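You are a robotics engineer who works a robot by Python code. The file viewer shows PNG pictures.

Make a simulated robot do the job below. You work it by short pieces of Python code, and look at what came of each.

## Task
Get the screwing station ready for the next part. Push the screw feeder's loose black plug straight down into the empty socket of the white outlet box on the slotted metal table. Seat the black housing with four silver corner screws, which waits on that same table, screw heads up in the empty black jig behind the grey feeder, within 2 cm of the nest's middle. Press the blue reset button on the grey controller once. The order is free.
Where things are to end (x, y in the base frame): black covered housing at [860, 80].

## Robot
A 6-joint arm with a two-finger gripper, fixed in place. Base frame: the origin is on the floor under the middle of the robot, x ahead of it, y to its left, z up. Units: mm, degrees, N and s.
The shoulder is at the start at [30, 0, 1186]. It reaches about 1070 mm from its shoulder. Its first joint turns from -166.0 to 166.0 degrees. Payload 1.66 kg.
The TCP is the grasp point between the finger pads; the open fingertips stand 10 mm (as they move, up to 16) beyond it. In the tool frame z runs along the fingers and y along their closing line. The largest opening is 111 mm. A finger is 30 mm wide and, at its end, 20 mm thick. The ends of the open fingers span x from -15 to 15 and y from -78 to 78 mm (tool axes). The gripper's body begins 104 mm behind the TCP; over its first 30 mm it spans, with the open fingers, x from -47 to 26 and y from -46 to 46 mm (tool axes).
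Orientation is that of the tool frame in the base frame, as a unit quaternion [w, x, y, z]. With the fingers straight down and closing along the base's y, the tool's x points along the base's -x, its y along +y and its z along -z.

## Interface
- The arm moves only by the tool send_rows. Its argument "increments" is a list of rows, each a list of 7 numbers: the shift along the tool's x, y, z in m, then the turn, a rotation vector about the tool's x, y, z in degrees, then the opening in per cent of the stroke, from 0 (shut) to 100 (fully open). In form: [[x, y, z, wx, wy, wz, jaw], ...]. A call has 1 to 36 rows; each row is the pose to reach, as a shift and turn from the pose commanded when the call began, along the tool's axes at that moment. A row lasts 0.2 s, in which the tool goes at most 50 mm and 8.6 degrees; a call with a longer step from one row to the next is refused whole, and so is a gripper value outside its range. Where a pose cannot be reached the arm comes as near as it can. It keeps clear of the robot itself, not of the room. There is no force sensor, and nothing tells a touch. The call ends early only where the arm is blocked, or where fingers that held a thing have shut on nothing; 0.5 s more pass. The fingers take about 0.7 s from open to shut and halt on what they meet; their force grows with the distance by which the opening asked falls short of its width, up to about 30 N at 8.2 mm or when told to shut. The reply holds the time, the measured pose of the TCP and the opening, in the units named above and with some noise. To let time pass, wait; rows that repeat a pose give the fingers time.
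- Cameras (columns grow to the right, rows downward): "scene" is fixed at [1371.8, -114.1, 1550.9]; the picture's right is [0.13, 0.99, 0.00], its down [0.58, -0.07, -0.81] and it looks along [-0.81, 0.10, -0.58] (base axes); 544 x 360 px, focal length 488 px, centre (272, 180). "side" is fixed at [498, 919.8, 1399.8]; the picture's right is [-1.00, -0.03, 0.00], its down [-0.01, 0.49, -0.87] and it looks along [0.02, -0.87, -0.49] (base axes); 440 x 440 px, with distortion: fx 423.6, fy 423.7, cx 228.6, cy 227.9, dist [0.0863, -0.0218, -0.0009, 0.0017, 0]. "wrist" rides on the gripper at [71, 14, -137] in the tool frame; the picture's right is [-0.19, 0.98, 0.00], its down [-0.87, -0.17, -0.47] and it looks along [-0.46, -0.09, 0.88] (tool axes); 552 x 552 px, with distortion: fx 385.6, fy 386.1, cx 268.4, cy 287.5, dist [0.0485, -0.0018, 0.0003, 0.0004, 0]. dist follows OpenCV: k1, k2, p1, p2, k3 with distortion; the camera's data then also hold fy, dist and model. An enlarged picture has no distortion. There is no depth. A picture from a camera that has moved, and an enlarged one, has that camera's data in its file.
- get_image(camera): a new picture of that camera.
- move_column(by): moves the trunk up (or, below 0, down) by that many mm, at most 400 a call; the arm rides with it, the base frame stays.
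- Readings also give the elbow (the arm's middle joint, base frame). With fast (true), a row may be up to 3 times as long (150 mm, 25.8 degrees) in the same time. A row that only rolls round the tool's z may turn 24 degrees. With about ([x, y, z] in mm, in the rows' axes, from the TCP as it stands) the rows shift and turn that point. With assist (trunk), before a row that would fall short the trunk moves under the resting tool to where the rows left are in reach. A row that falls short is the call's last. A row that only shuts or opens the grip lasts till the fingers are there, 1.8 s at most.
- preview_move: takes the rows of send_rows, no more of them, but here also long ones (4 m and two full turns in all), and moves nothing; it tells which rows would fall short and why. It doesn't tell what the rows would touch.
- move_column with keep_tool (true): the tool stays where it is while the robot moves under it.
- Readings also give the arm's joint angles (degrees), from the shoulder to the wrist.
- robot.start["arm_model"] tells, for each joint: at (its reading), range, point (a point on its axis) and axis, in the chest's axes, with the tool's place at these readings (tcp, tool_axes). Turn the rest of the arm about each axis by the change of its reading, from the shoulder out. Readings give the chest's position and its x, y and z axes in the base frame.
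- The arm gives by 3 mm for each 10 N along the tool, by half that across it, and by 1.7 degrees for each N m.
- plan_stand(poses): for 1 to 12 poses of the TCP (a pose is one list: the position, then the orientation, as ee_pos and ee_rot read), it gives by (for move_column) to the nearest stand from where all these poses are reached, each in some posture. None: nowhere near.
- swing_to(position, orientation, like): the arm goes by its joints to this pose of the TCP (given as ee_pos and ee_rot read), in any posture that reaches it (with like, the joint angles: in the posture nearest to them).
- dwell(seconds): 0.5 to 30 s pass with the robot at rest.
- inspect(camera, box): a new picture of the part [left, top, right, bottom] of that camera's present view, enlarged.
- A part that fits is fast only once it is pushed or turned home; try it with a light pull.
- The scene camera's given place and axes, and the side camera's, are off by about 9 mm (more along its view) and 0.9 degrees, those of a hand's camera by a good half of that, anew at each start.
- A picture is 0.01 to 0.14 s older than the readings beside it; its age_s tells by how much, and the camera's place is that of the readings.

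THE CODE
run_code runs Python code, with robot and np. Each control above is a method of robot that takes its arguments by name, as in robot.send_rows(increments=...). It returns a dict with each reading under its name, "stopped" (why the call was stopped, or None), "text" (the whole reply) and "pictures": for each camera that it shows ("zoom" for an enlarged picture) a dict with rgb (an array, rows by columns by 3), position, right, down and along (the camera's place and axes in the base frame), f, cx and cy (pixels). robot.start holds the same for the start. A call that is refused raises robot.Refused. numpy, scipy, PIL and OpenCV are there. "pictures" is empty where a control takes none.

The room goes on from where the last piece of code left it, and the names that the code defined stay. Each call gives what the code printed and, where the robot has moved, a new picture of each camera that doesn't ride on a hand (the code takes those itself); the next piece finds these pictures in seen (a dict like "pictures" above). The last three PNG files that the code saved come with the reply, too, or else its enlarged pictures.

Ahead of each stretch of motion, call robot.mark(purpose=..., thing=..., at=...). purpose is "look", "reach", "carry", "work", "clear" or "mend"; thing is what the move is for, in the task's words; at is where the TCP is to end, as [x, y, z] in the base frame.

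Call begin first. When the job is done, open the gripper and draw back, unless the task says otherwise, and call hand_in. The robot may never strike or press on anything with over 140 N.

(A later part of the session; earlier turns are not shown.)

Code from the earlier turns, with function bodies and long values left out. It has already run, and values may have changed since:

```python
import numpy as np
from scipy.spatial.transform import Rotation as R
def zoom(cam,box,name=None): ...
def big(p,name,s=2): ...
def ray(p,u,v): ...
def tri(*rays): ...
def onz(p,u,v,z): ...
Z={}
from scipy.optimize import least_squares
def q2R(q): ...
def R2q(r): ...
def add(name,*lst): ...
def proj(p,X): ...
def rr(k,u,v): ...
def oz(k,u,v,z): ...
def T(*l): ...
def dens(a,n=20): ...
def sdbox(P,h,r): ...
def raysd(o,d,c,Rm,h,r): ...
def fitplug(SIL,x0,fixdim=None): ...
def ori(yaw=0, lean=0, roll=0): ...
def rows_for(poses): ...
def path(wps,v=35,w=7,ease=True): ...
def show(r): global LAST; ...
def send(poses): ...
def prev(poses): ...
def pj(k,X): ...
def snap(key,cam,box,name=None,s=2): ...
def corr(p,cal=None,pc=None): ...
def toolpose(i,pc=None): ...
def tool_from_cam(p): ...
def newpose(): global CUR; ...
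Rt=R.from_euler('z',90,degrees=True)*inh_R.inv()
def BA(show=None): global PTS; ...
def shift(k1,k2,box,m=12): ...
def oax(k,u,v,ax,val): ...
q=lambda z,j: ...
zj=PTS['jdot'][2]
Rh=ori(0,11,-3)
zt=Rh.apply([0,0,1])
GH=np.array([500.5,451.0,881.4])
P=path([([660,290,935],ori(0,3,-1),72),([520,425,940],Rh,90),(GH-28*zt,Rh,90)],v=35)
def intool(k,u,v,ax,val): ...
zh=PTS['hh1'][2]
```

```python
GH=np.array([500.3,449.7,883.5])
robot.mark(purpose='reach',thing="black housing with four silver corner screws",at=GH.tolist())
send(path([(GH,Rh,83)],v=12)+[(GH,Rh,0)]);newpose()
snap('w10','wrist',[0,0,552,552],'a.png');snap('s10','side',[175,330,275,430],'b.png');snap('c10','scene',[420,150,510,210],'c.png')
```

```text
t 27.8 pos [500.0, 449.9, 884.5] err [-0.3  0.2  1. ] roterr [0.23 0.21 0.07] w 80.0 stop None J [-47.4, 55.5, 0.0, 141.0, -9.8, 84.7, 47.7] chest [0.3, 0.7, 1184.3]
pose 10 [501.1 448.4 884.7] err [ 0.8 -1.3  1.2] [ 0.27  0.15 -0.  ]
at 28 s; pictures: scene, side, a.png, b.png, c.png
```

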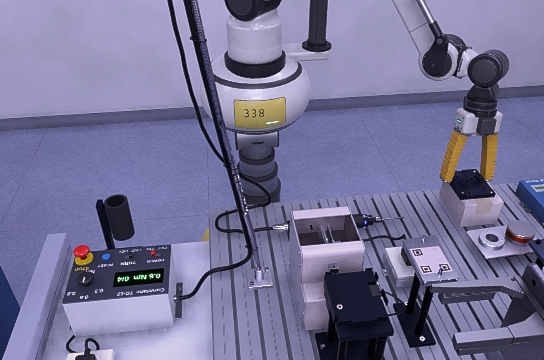

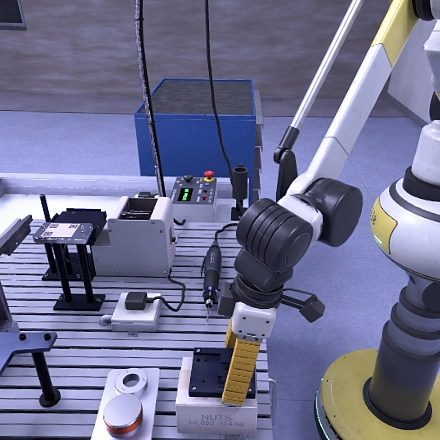

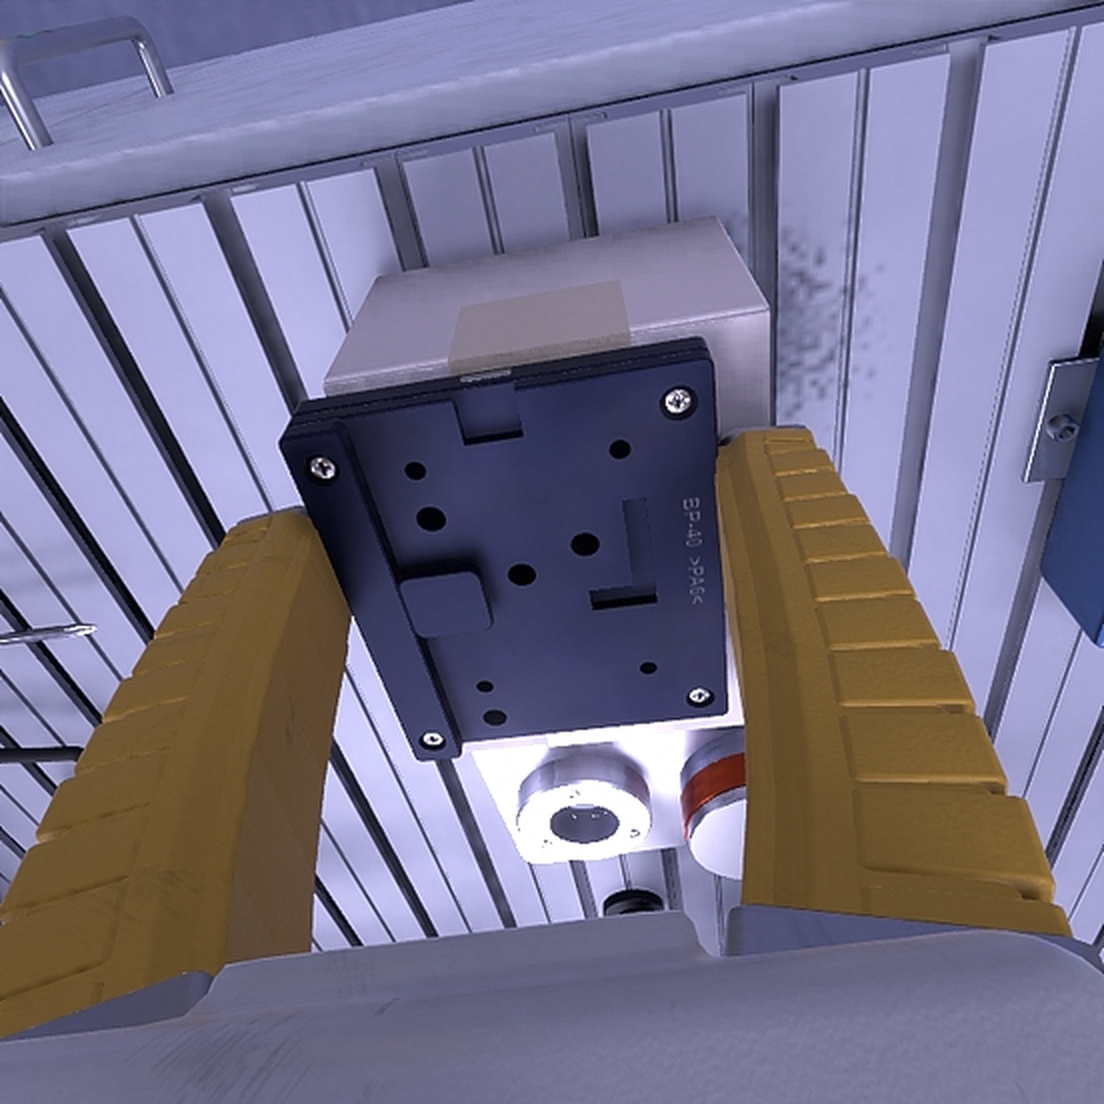

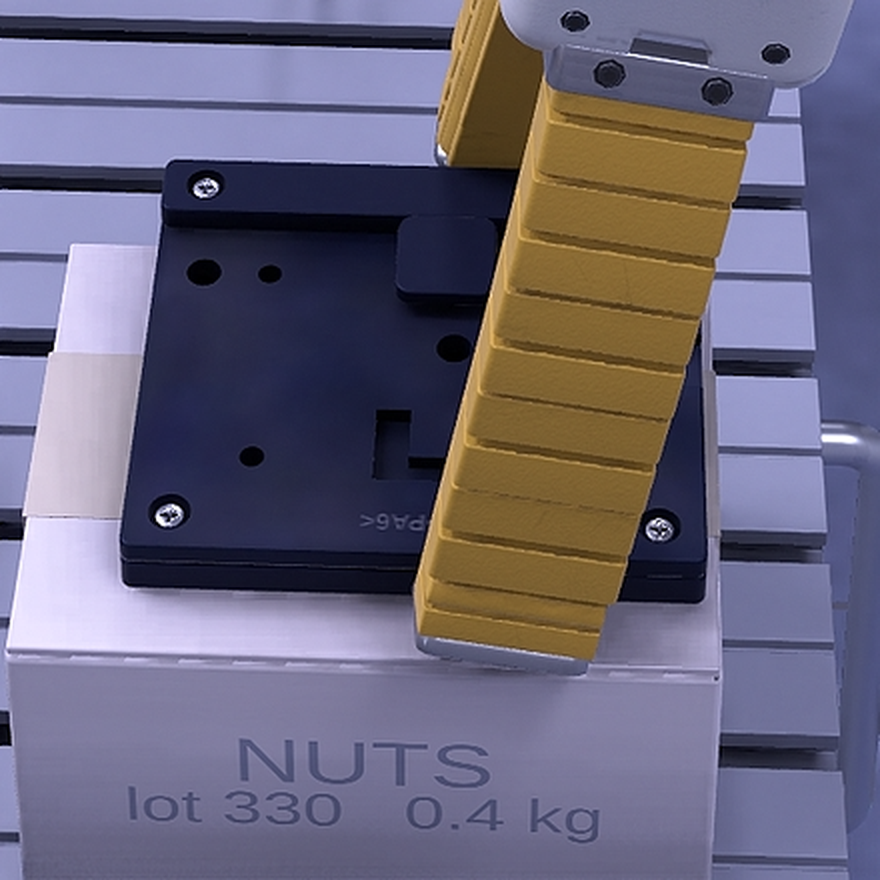

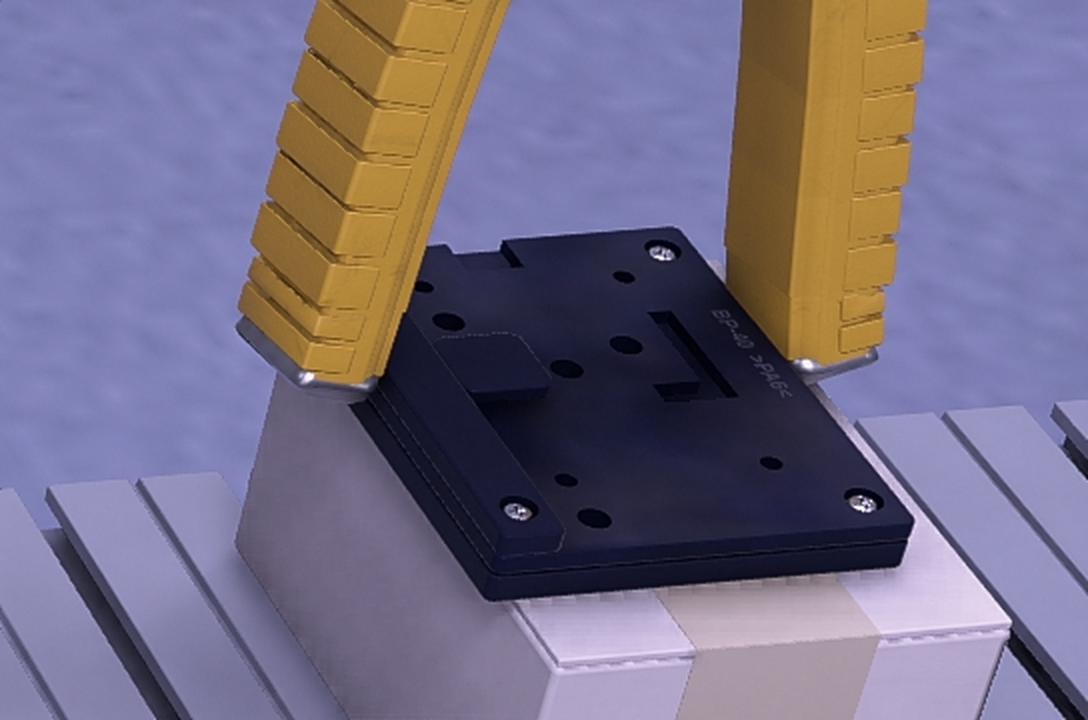

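```python
HC0=np.array([518.5,449.5,860.7])
HM={n:PTS[n]-HC0 for n in ('hA','hB','hC','hD','hh1','hh2','hh3','hh4','hh5')}
def fith(obs,x0):
    def f(x):
        Rm=R.from_rotvec(np.radians(x[3:]));r=[]
        for k in obs:
            C=corr(Z[k])
            for n,uv in obs[k].items():
                X=x[:3]+Rm.apply(HM[n]);r.append((proj(C,X)-np.array(uv)/C['s'])/C['f']*np.linalg.norm(X-C['position']))
        return np.concatenate(r)
    s=least_squares(f,np.r_[x0,0,0,0]);print('housing',s.x.round(2),'rms',np.sqrt(np.mean(s.fun**2)).round(2));return s.x
W10=dict(hA=(322,467),hB=(677,401),hC=(432,739),hD=(700,695),hh1=(522,574),hh2=(648,667),hh3=(620,449),hh4=(495,717),hh5=(415,470))
a=fith({'w10':W10},HC0)
b=fith({'s10':dict(hC=(205,187),hD=(169,514),hB=(658,528),hh1=(453,348),hh2=(251,456),hh4=(203,272)),'c10':dict(hB=(662,253),hC=(517,511),hD=(863,503),hh1=(566,369),hh2=(771,463),hh4=(594,518),hh3=(623,277))},HC0)
def inhand(x,i):
    tp,tr=toolpose(i);return tr.inv().apply(x[:3]-tp),tr.inv()*R.from_rotvec(np.radians(x[3:]))
ih0=inhand(a,10);print(ih0[0])
robot.mark(purpose='carry',thing="black housing with four silver corner screws",at=[844,82,955])
send(path([(GH+[3,-3,25],Rh,0)],v=14));newpose()
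snap('w11','wrist',[0,0,552,552],'a.png');snap('c11','scene',[420,140,510,200],'c.png')
def track(k1,k2,pts,h=16):
    return {n:tuple(np.array(uv)+shift(k1,k2,(uv[0]-h,uv[1]-h,uv[0]+h,uv[1]+h),m=14)[0]) for n,uv in pts.items()}
W11=track('w10','w11',W10);a=fith({'w11':W11},HC0+[0,0,25]);ih=inhand(a,11);print(ih[0])
```

```text
housing [519.   448.37 861.33   0.14  -0.05  -0.04] rms 0.08
housing [518.28 449.42 860.72   0.07  -0.06   0.02] rms 0.1
[-13.2134511    1.04046385  26.33682039]
t 28.9 pos [503.8, 445.9, 908.0] err [ 0.5 -0.8 -0.5] roterr [ 0.24  0.32 -0.04] w 79.7 stop None J [-47.0, 52.7, 0.0, 138.6, -9.8, 84.7, 47.2] chest [0.5, 0.8, 1184.3]
pose 11 [505.5 445.9 906.7] err [ 2.2 -0.8 -1.8] [ 0.19  0.12 -0.05]
housing [523.43 445.8  883.19   0.09  -0.01  -0.06] rms 0.08
[-13.16840198   1.06479651  26.45089448]
at 29 s; pictures: scene, side, a.png, c.png
```

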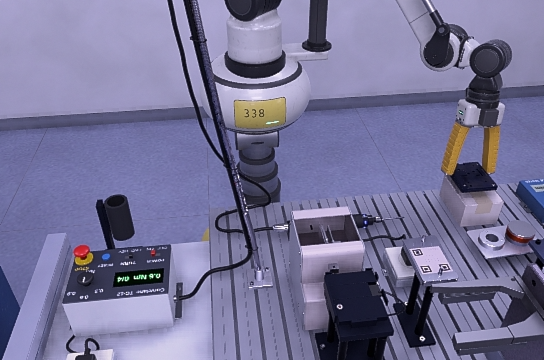

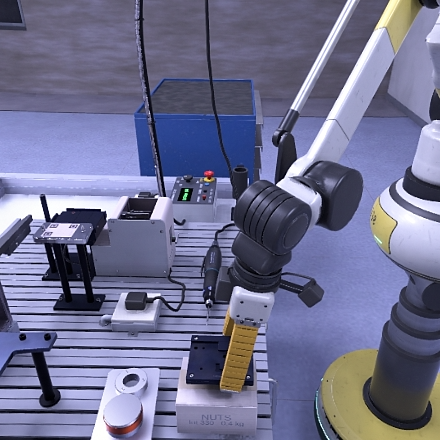

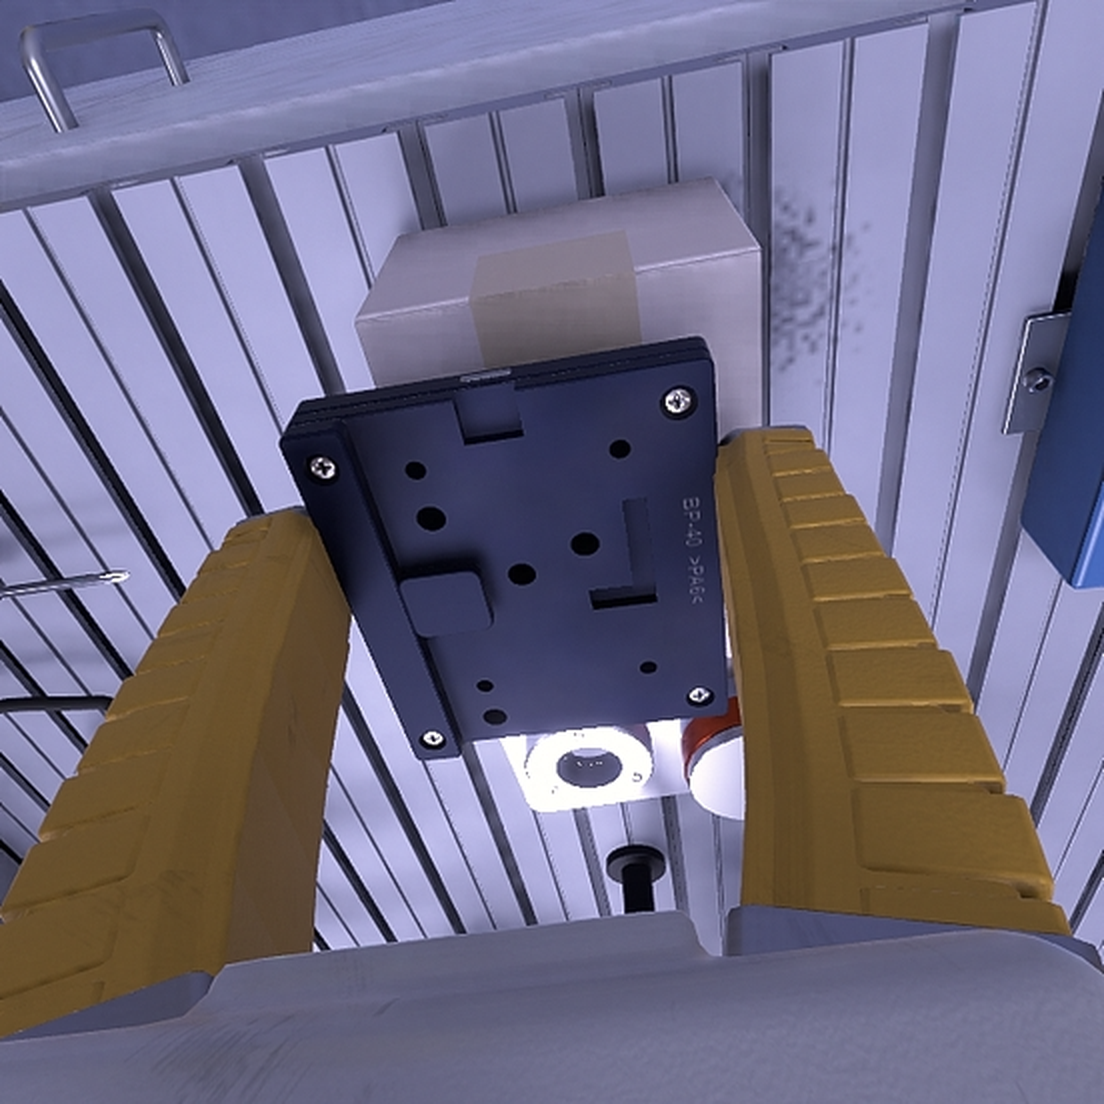

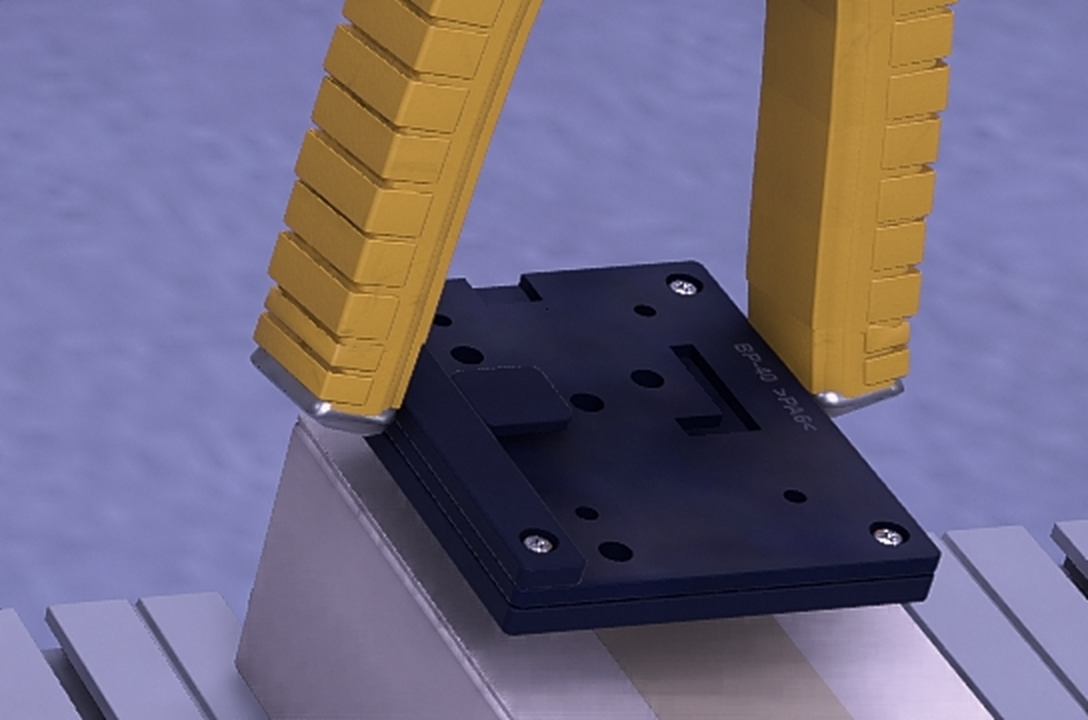

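```python
robot.mark(purpose='carry',thing="black housing with four silver corner screws",at=[844,82.6,954.5])
P=path([([545,400,985],Rh,0),([680,215,1038],Rh,0),([790,102,1022],Rh,0),([839,83.5,993],Rh,0),([843.5,82.6,968],Rh,0)],v=28)
pv=robot.preview_move(increments=rows_for(P))['text'];print(len(P),pv)
if pv.startswith('every'):
    send(P);newpose()
    snap('w12','wrist',[0,0,552,552],'a.png');snap('s12','side',[35,180,125,270],'b.png');snap('c12','scene',[312,252,412,328],'c.png')
```

```text
23 every row is in reach
t 34.0 pos [843.5, 83.2, 968.0] err [0.  0.6 0. ] roterr [ 0.23 -0.25  0.09] w 79.7 stop None J [-7.1, 67.3, 0.0, 109.7, -4.2, 79.3, 7.2] chest [0.4, 0.8, 1184.3]
pose 12 [843.4  82.3 969.4] err [-0.1 -0.3  1.4] [ 0.12 -0.22  0.04]
at 34 s; pictures: scene, side, a.png, b.png, c.png
```

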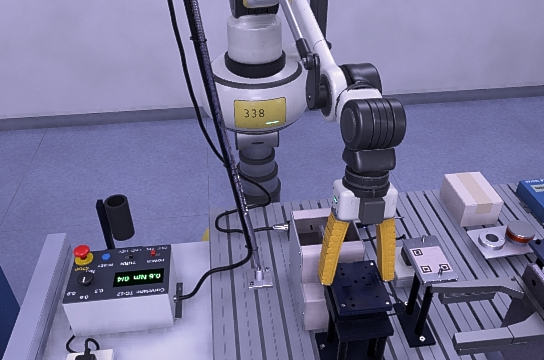

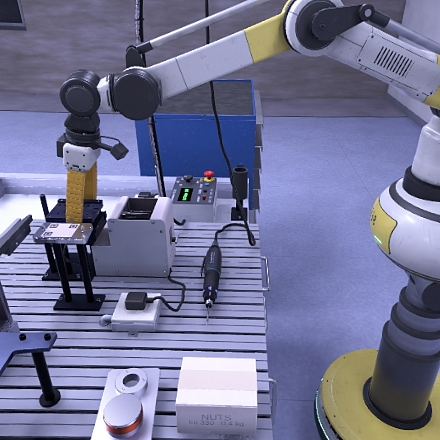

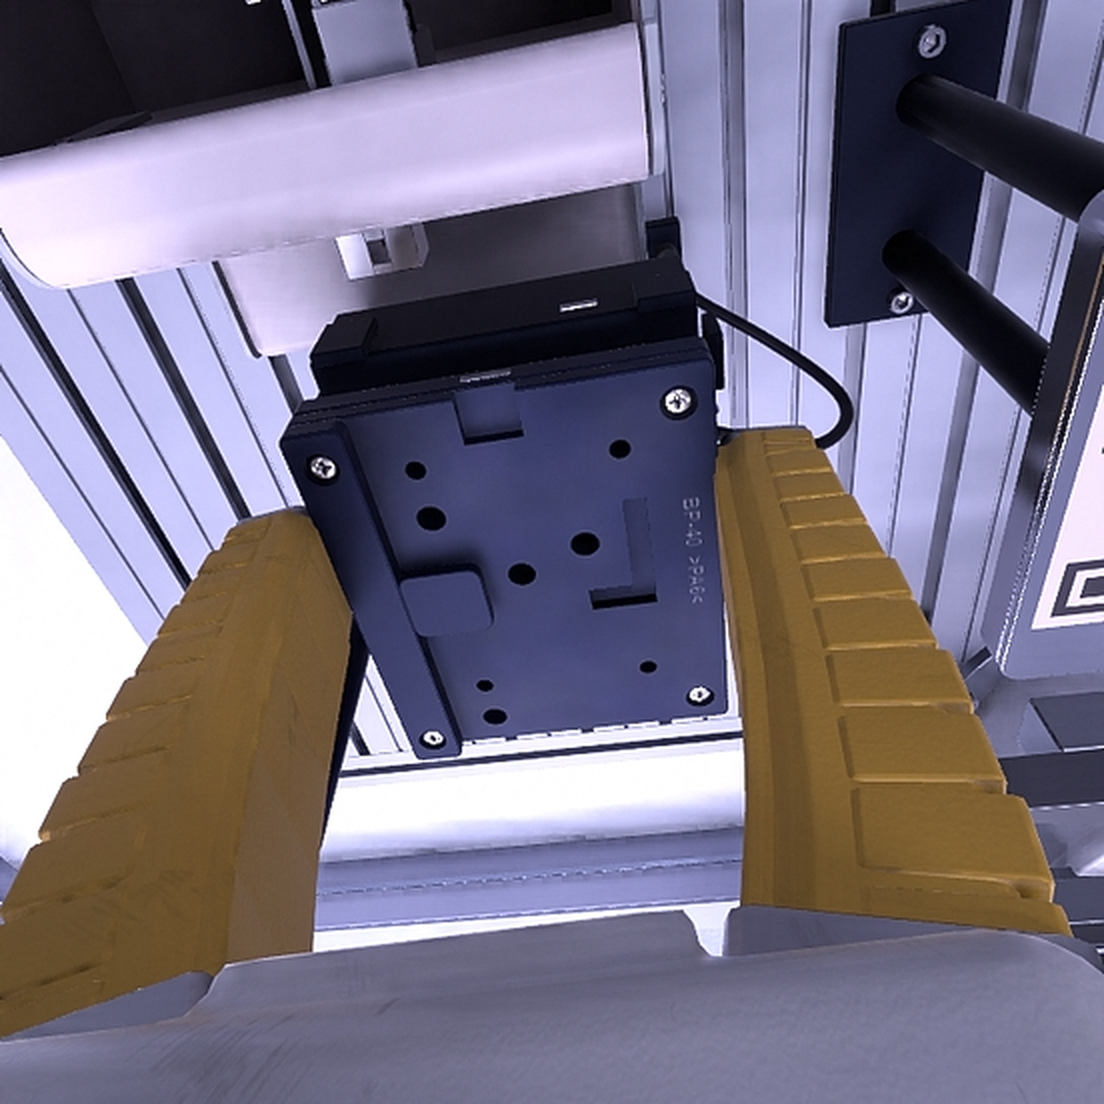

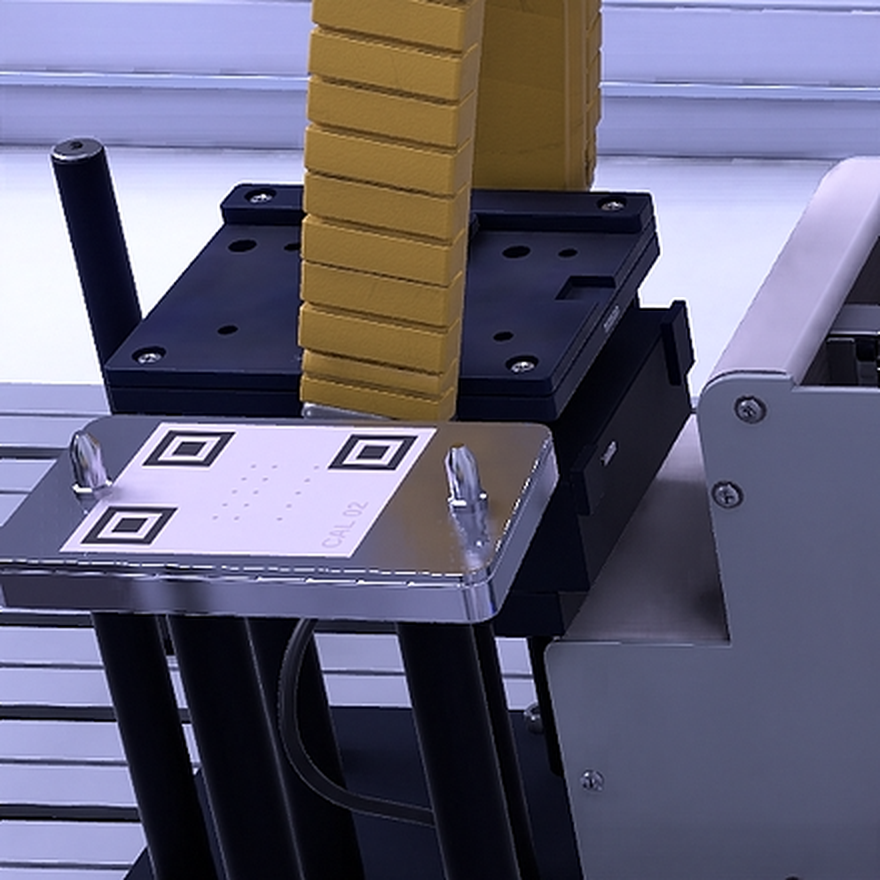

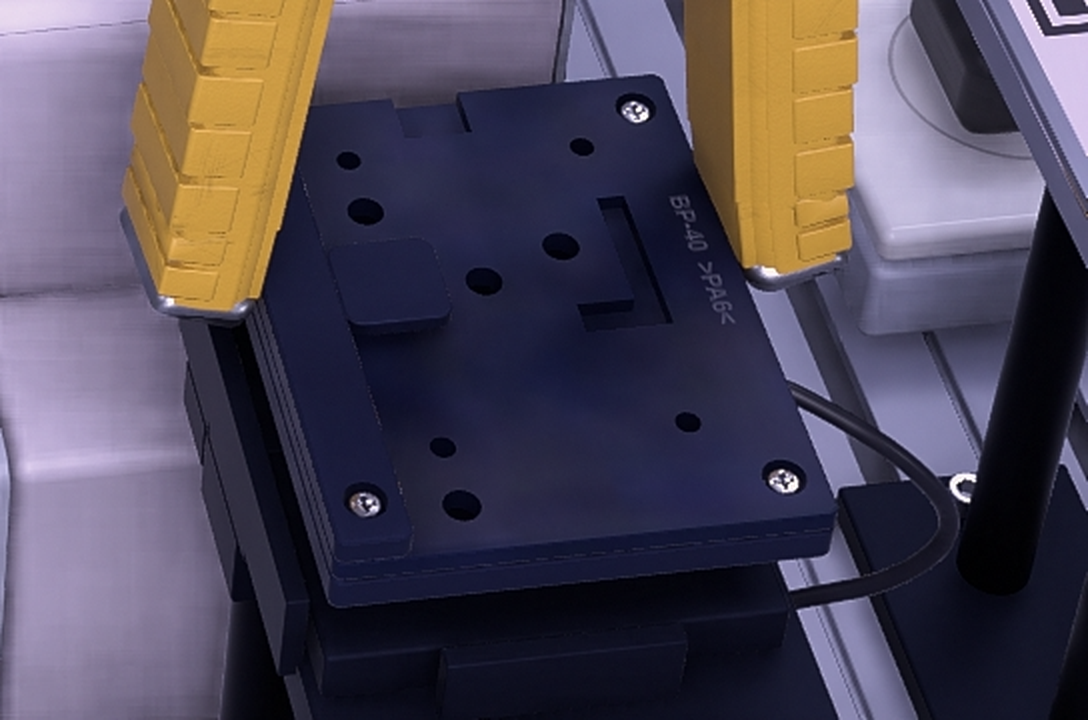

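```python
h12=fith({'s12':dict(hA=(612,205),hB=(521,366),hC=(261,197),hD=(148,357),hh2=(227,330),hh3=(503,336),hh4=(242,246),hh5=(568,253)),'c12':dict(hB=(635,111),hC=(365,504),hD=(783,481),hh1=(484,281),hh2=(688,422),hh3=(581,147),hh4=(461,505),hh5=(348,160))},[861,82,945])
print('corner check',oz('c12',830,553,h12[2]),oz('c12',332,607,h12[2]),oz('c12',580,581,h12[2]),oz('c12',800,420,h12[2]+11.4),oz('c12',560,85,h12[2]+11.4),oz('c12',290,470,h12[2]))
print('my3',T(('c_j2',254,573),('s_j',361,249)),'my4',T(('c_j2',277,571),('s_j',358,255)),'my1',T(('c_j2',143,178),('s_j',659,255)))
print('mx1',T(('c_j2',157,123),('s12',686,301)),'mx2',T(('c_j2',158,130),('s12',673,301)))
print('px1',T(('c_j2',424,622),('s_j',287,292)),'px2',T(('c_j2',428,631),('s_j',274,291)))
def bright(k,name,g=0.5):
    a=(255*(Z[k]['rgb']/255.)**g).astype(np.uint8);big({'rgb':a},name,Z[k]['s'])
snap('w12z','wrist',[130,60,380,310]);bright('w12z','a.png');bright('c_j2','b.png');bright('s12','c.png')
```

```text
housing [861.61  82.48 945.62  -0.17  -0.19  -0.01] rms 0.12
corner check [910.3 123.8 945.6] [910.4  41.4 945.6] [910.5  82.2 945.6] [892.2 123.1 957. ] [813.5 105.  957. ] [882.3  41.1 945.6]
my3 (array([901. ,  36.8, 935.6]), [0.0, 0.0]) my4 (array([900.8,  40.3, 935.4]), [0.2, 0.2]) my1 (array([821.1,  36.9, 935.3]), [0.1, 0.1])
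mx1 (array([807.9,  42.2, 933.5]), [0.1, 0.1]) mx2 (array([810.5,  42.1, 933.9]), [0.5, 0.5])
px1 (array([912.3,  60.1, 934.6]), [0.0, 0.0]) px2 (array([915.1,  60.3, 935.3]), [0.5, 0.5])
at 34 s; pictures: a.png, b.png, c.png
```

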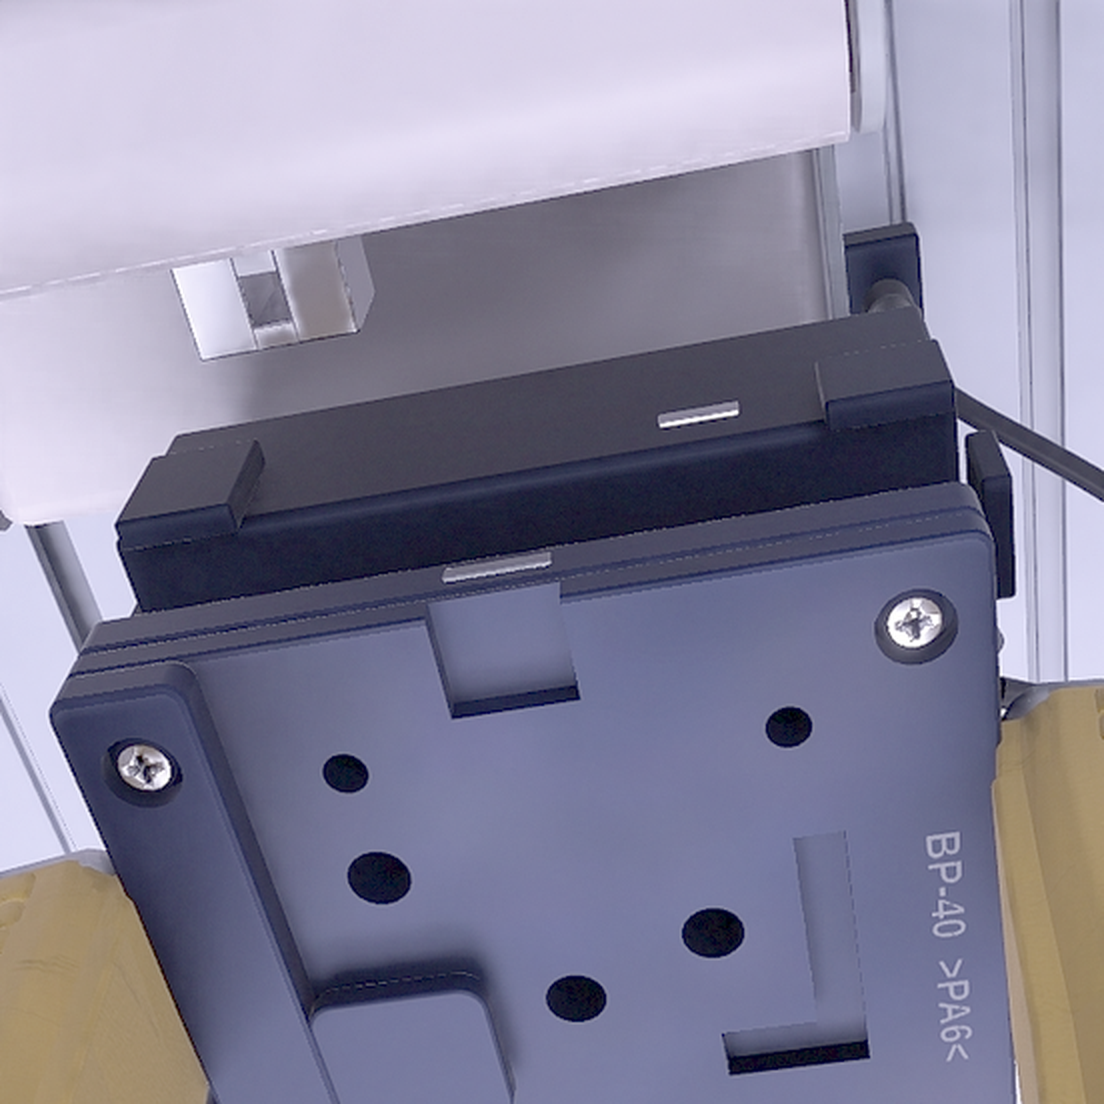

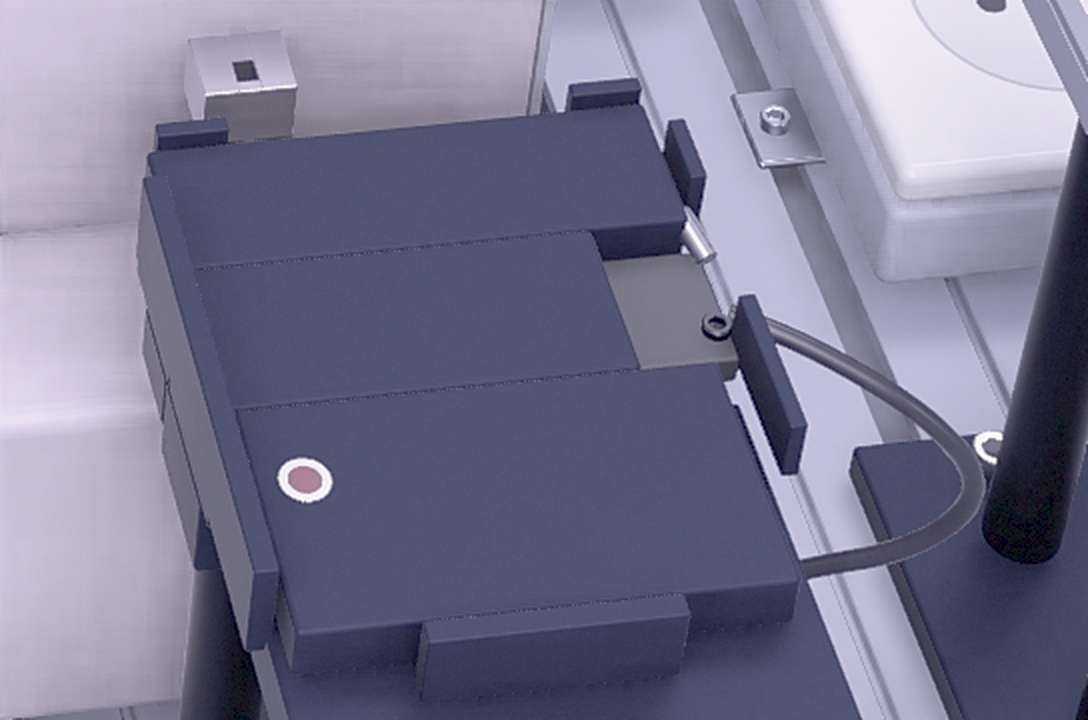

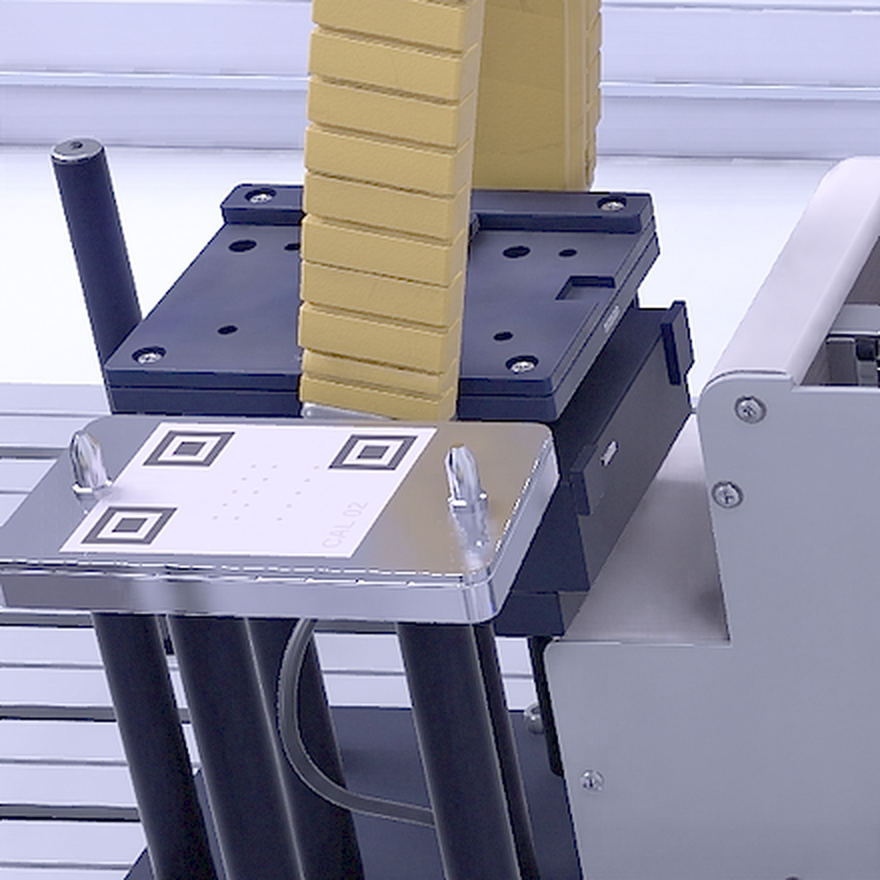

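```python
robot.mark(purpose='carry',thing="black housing with four silver corner screws",at=[843.3,82.6,953.4])
send([(np.array([843.3,82.6,z]),Rh,0) for z in (965,961.5,958.5,956,954,952.8)]);newpose()
snap('w13z','wrist',[130,60,380,310]);bright('w13z','a.png');snap('s13','side',[35,180,125,270]);bright('s13','b.png');snap('c13','scene',[312,252,412,328]);bright('c13','c.png')
S12=dict(hA=(612,205),hB=(521,366),hC=(261,197),hD=(148,357),hh2=(227,330),hh3=(503,336),hh4=(242,246),hh5=(568,253))
C12=dict(hB=(635,111),hC=(365,504),hD=(783,481),hh1=(484,281),hh2=(688,422),hh3=(581,147),hh4=(461,505),hh5=(348,160))
for k,D in(('s13',S12),('c13',C12)): print({n:pj(k,np.array([861.5,82.5,931])+HM[n]).tolist() for n in D})
```

```text
t 35.4 pos [843.7, 82.6, 956.2] err [0.4 0.  3.4] roterr [-0.58 -0.25  0.12] w 80.9 stop None J [-7.3, 68.6, 0.0, 110.6, -5.1, 79.4, 7.3] chest [-1.3, -0.0, 1186.3]
pose 13 [843.7  82.1 956.7] err [ 0.4 -0.5  3.9] [-0.7  -0.26  0.18]
{'hA': [620.8, 261.3], 'hB': [532.2, 423.0], 'hC': [272.2, 254.1], 'hD': [162.2, 415.5], 'hh2': [239.3, 387.7], 'hh3': [512.9, 392.8], 'hh4': [254.6, 302.6], 'hh5': [577.3, 308.6]}
{'hB': [625.0, 167.8], 'hC': [356.2, 563.4], 'hD': [770.3, 538.8], 'hh1': [475.4, 338.7], 'hh2': [676.4, 480.8], 'hh3': [572.4, 203.9], 'hh4': [452.4, 563.9], 'hh5': [342.0, 217.5]}
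at 35 s; pictures: scene, side, a.png, b.png, c.png
```

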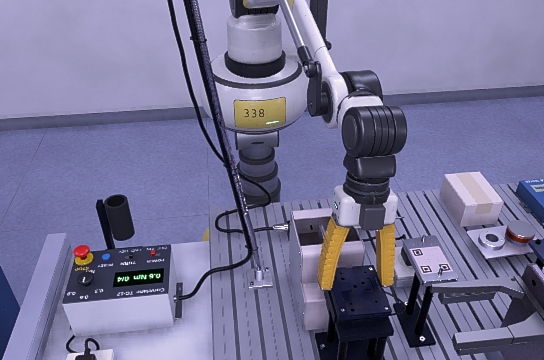

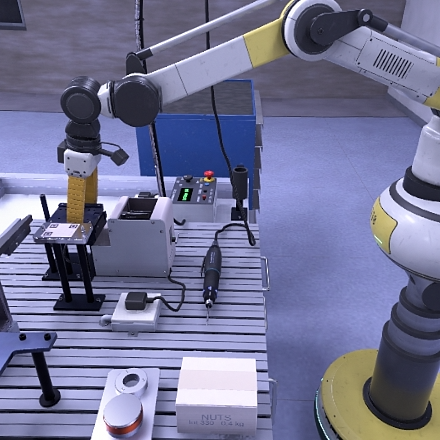

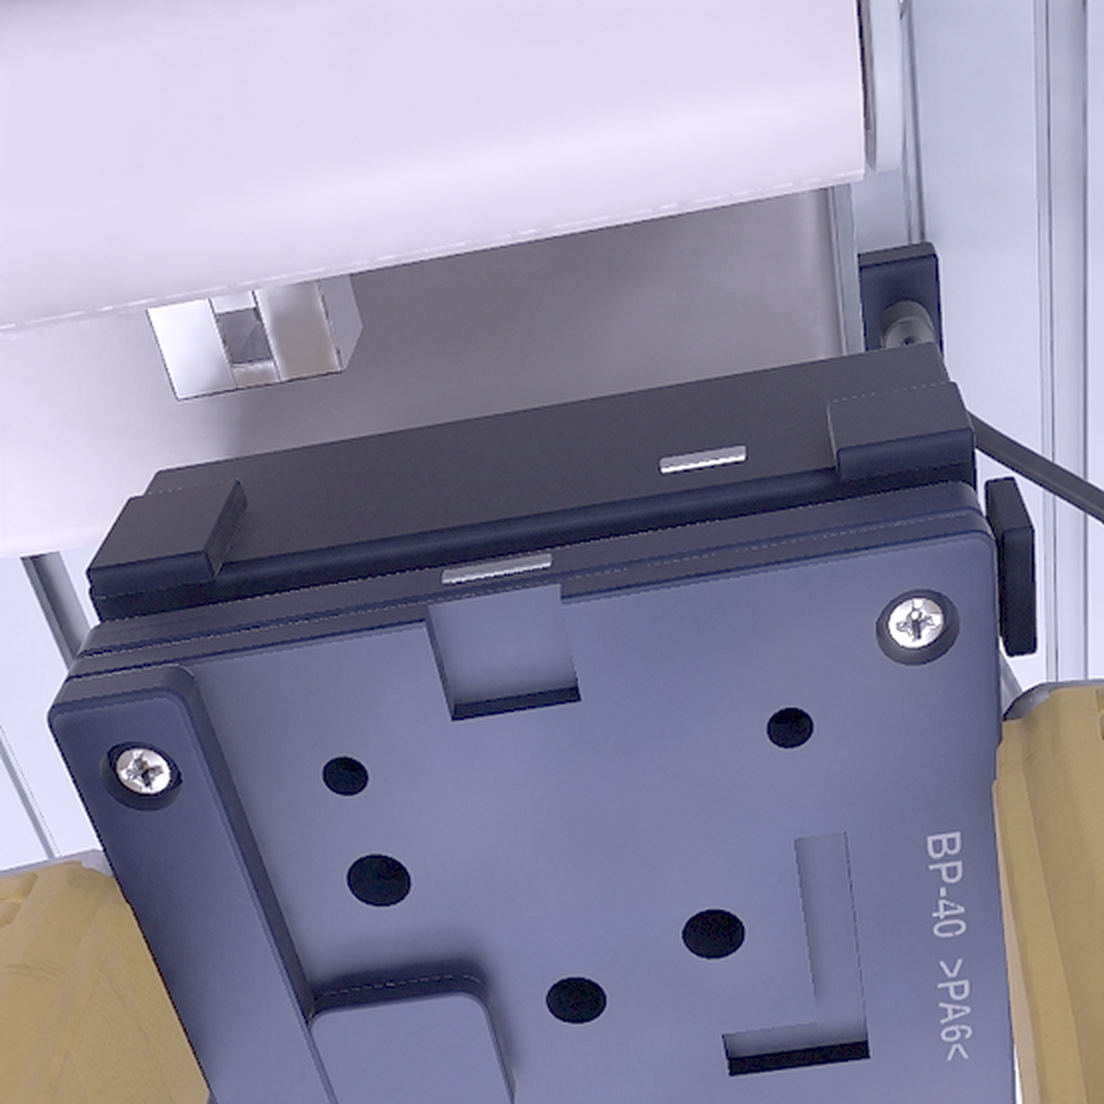

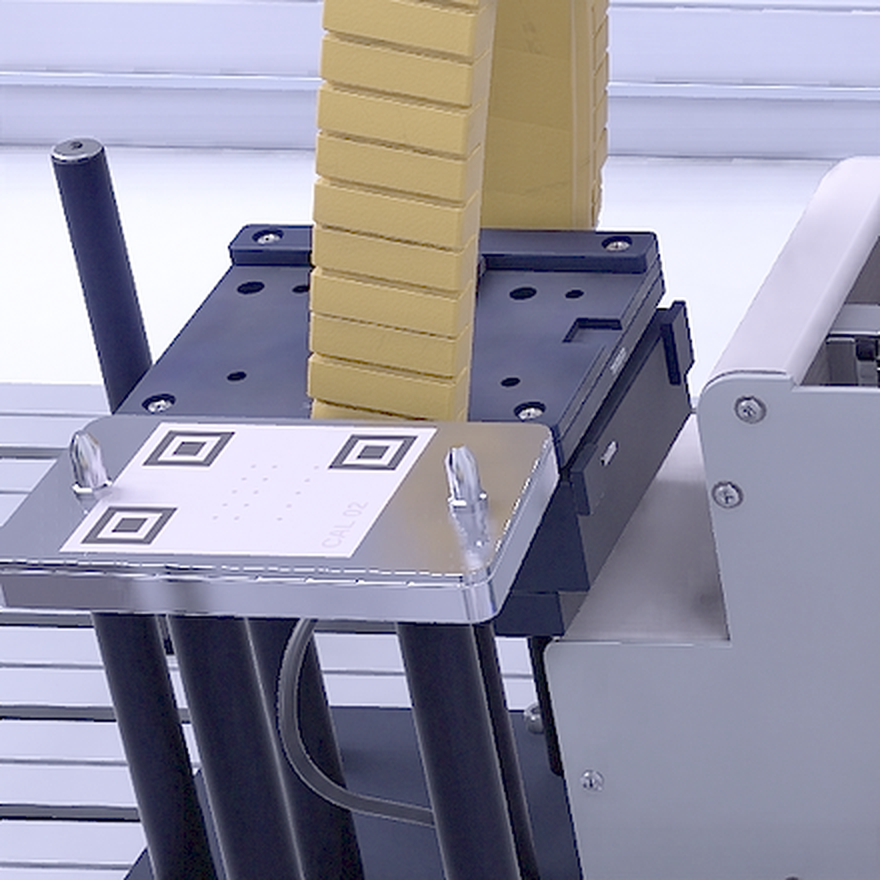

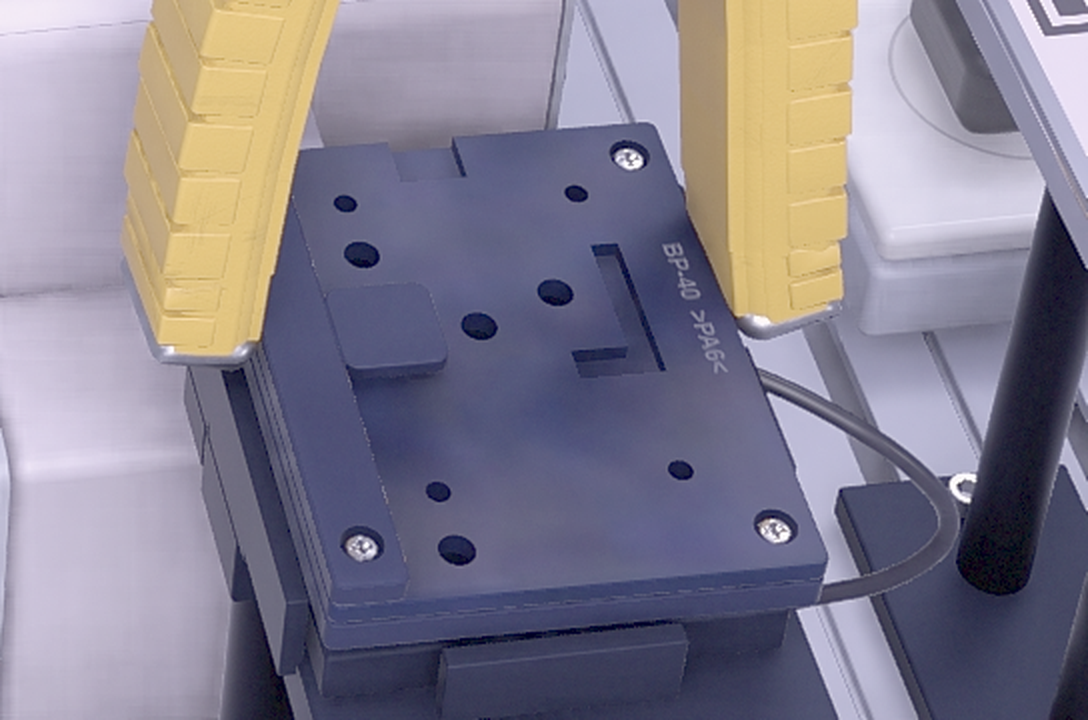

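```python
h13=fith({'s13':dict(hA=(618,245),hB=(530,413),hC=(268,237),hD=(159,404),hh2=(237,376),hh3=(510,381),hh4=(250,288),hh5=(574,294)),'c13':dict(hB=(628,158),hC=(361,547),hD=(774,529),hh1=(479,326),hh2=(680,470),hh3=(576,194),hh4=(457,550),hh5=(345,204))},[861,82,935])
Rm=R.from_rotvec(np.radians(h13[3:]))
for sx in(-1,1):
    for sy in(-1,1): print((h13[:3]+Rm.apply([49*sx,41.2*sy,0])).round(1))
print('finger -y high corner',oax('c13',232,366,0,858.5),' +y',oax('c13',765,337,0,858.5))
snap('c13z','scene',[322,278,352,298]);bright('c13z','c.png')
snap('c13y','scene',[330,305,366,329]);bright('c13y','b.png')
```

```text
housing [861.71  82.38 934.49  -1.33  -0.11   0.03] rms 0.14
[812.7  41.2 935.4]
[812.7 123.5 933.4]
[910.7  41.2 935.5]
[910.7 123.6 933.6]
finger -y high corner [858.5  36.7 944.6]  +y [858.5 130.6 938.1]
at 35 s; pictures: c.png, b.png
```

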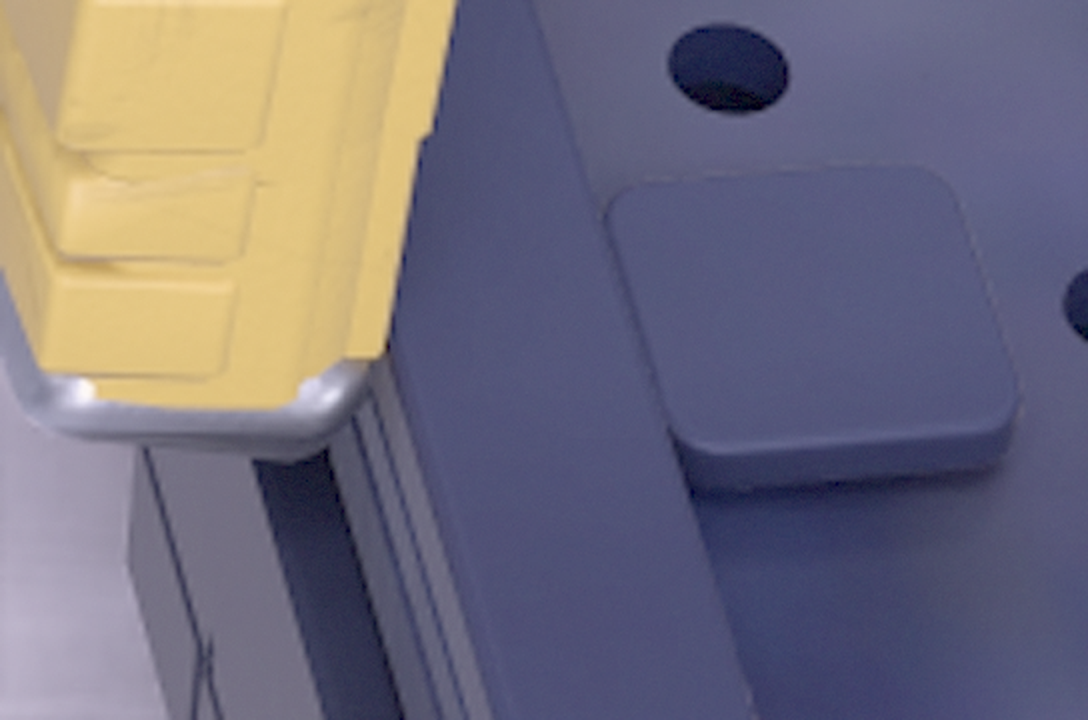

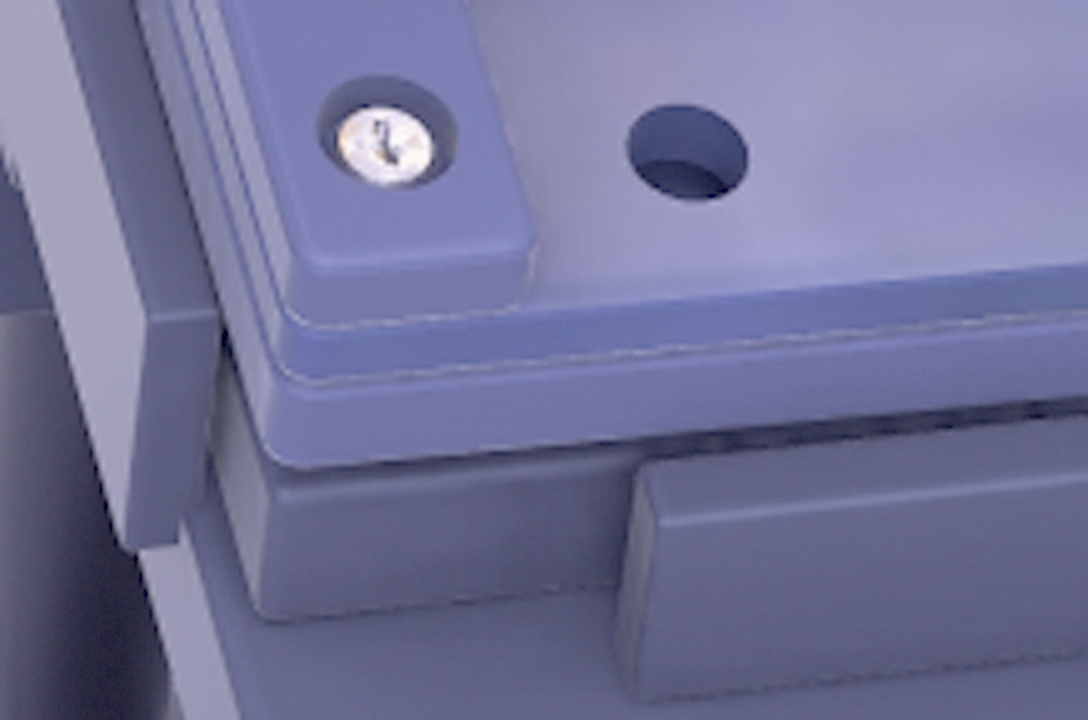

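```python
print('fence inner',oz('c13y',219,310,935.4),oz('c13y',135,5,935.4),oz('c13z',330,450,935.4),'outer',oz('c13y',148,316,935.4))
print('housing bottom edge',oz('c13y',232,345,935.5),oz('c13y',258,430,935.5))
print('seam',oz('c13y',215,185,941),'top seam',oz('c13y',240,175,946.9))
print('+y edge top',oz('c13',790,455,945),oz('c13',668,160,945))
print('+y fence',[oz('c_j2',*uv,935.4) for uv in [(667,121),(691,177),(738,297),(789,429),(807,427)]])
W13=dict(hA=(143,771),hB=(916,624),hh1=(576,1000),hh3=(789,727),hh5=(345,775))
w13=fith({'w13z':W13},[861,82,935]);d=h13[:3]-w13[:3];print(d)
print('+y fence by wrist',[oz('w13z',*uv,935.4-d[2])+d.round(1) for uv in [(1001,532),(1033,527),(1008,656),(1037,652)]])
print('+y housing top edge by wrist',[oz('w13z',*uv,944.9-d[2])+d.round(1) for uv in [(996,560),(1000,680)]])
print('-y housing top edge by wrist',[oz('w13z',*uv,951.8-d[2])+d.round(1) for uv in [(55,740),(100,845)]])
```

```text
fence inner [900.7  40.7 935.4] [880.8  40.8 935.4] [851.3  40.9 935.4] outer [900.6  36.9 935.4]
housing bottom edge [903.   40.8 935.5] [908.4  40.9 935.5]
seam [897.2  40.9 941. ] top seam [901.3  40.7 946.9]
+y edge top [889.5 124.  945. ] [822.5 123.4 945. ]
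+y fence [array([820.2, 125.1, 935.4]), array([832.6, 125.3, 935.4]), array([858.2, 125.2, 935.4]), array([884.8, 124.9, 935.4]), array([884.8, 127.8, 935.4])]
housing [861.74  81.55 933.53  -1.47  -0.07  -0.08] rms 0.05
[-0.03155775  0.82414218  0.95848396]
+y fence by wrist [array([817.3, 125.5, 935.4]), array([817.3, 128.3, 935.4]), array([829.9, 125.8, 935.4]), array([829.9, 128.4, 935.4])]
+y housing top edge by wrist [array([815.2, 123.8, 944.9]), array([826.7, 123.8, 944.9])]
-y housing top edge by wrist [array([815.5,  41.4, 951.8]), array([826.8,  41.3, 951.8])]
at 35 s; pictures: none, as the robot has not moved
```

```python
robot.mark(purpose='carry',thing="black housing with four silver corner screws",at=[843.2,83.5,953.4])
R2=ori(0,11,-3.7)
send([(np.array([843.2,83.0,955.6]),R2,0),(np.array([843.2,83.6,956.2]),R2,0),(np.array([843.2,83.6,955]),ori(0,11,-3.5),0),(np.array([843.2,83.5,953.6]),ori(0,11,-3.2),0),(np.array([843.2,83.4,952.6]),Rh,0)]);newpose()
snap('w14z','wrist',[130,60,380,310]);bright('w14z','a.png');snap('s14','side',[35,180,125,270]);bright('s14','b.png');snap('c14','scene',[312,252,412,328]);bright('c14','c.png')
S13=dict(hA=(618,245),hC=(268,237),hh2=(237,376),hh3=(510,381),hh4=(250,288),hh5=(574,294));C13=dict(hB=(628,158),hC=(361,547),hD=(774,529),hh1=(479,326),hh2=(680,470),hh3=(576,194),hh4=(457,550),hh5=(345,204))
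h14=fith({'s14':track('s13','s14',S13),'c14':track('c13','c14',C13,24)},[861,82,931])
```

```text
t 36.5 pos [843.7, 83.8, 954.1] err [0.5 0.4 1.5] roterr [-0.11 -0.25  0.05] w 79.6 stop None J [-7.2, 68.7, 0.0, 111.0, -4.4, 79.2, 7.2] chest [-0.8, 0.2, 1186.2]
pose 14 [843.4  82.4 952.7] err [ 0.2 -1.   0.1] [-0.13 -0.23  0.08]
housing [861.92  83.7  930.84  -0.44   0.04   0.2 ] rms 0.14
at 36 s; pictures: scene, side, a.png, b.png, c.png
```

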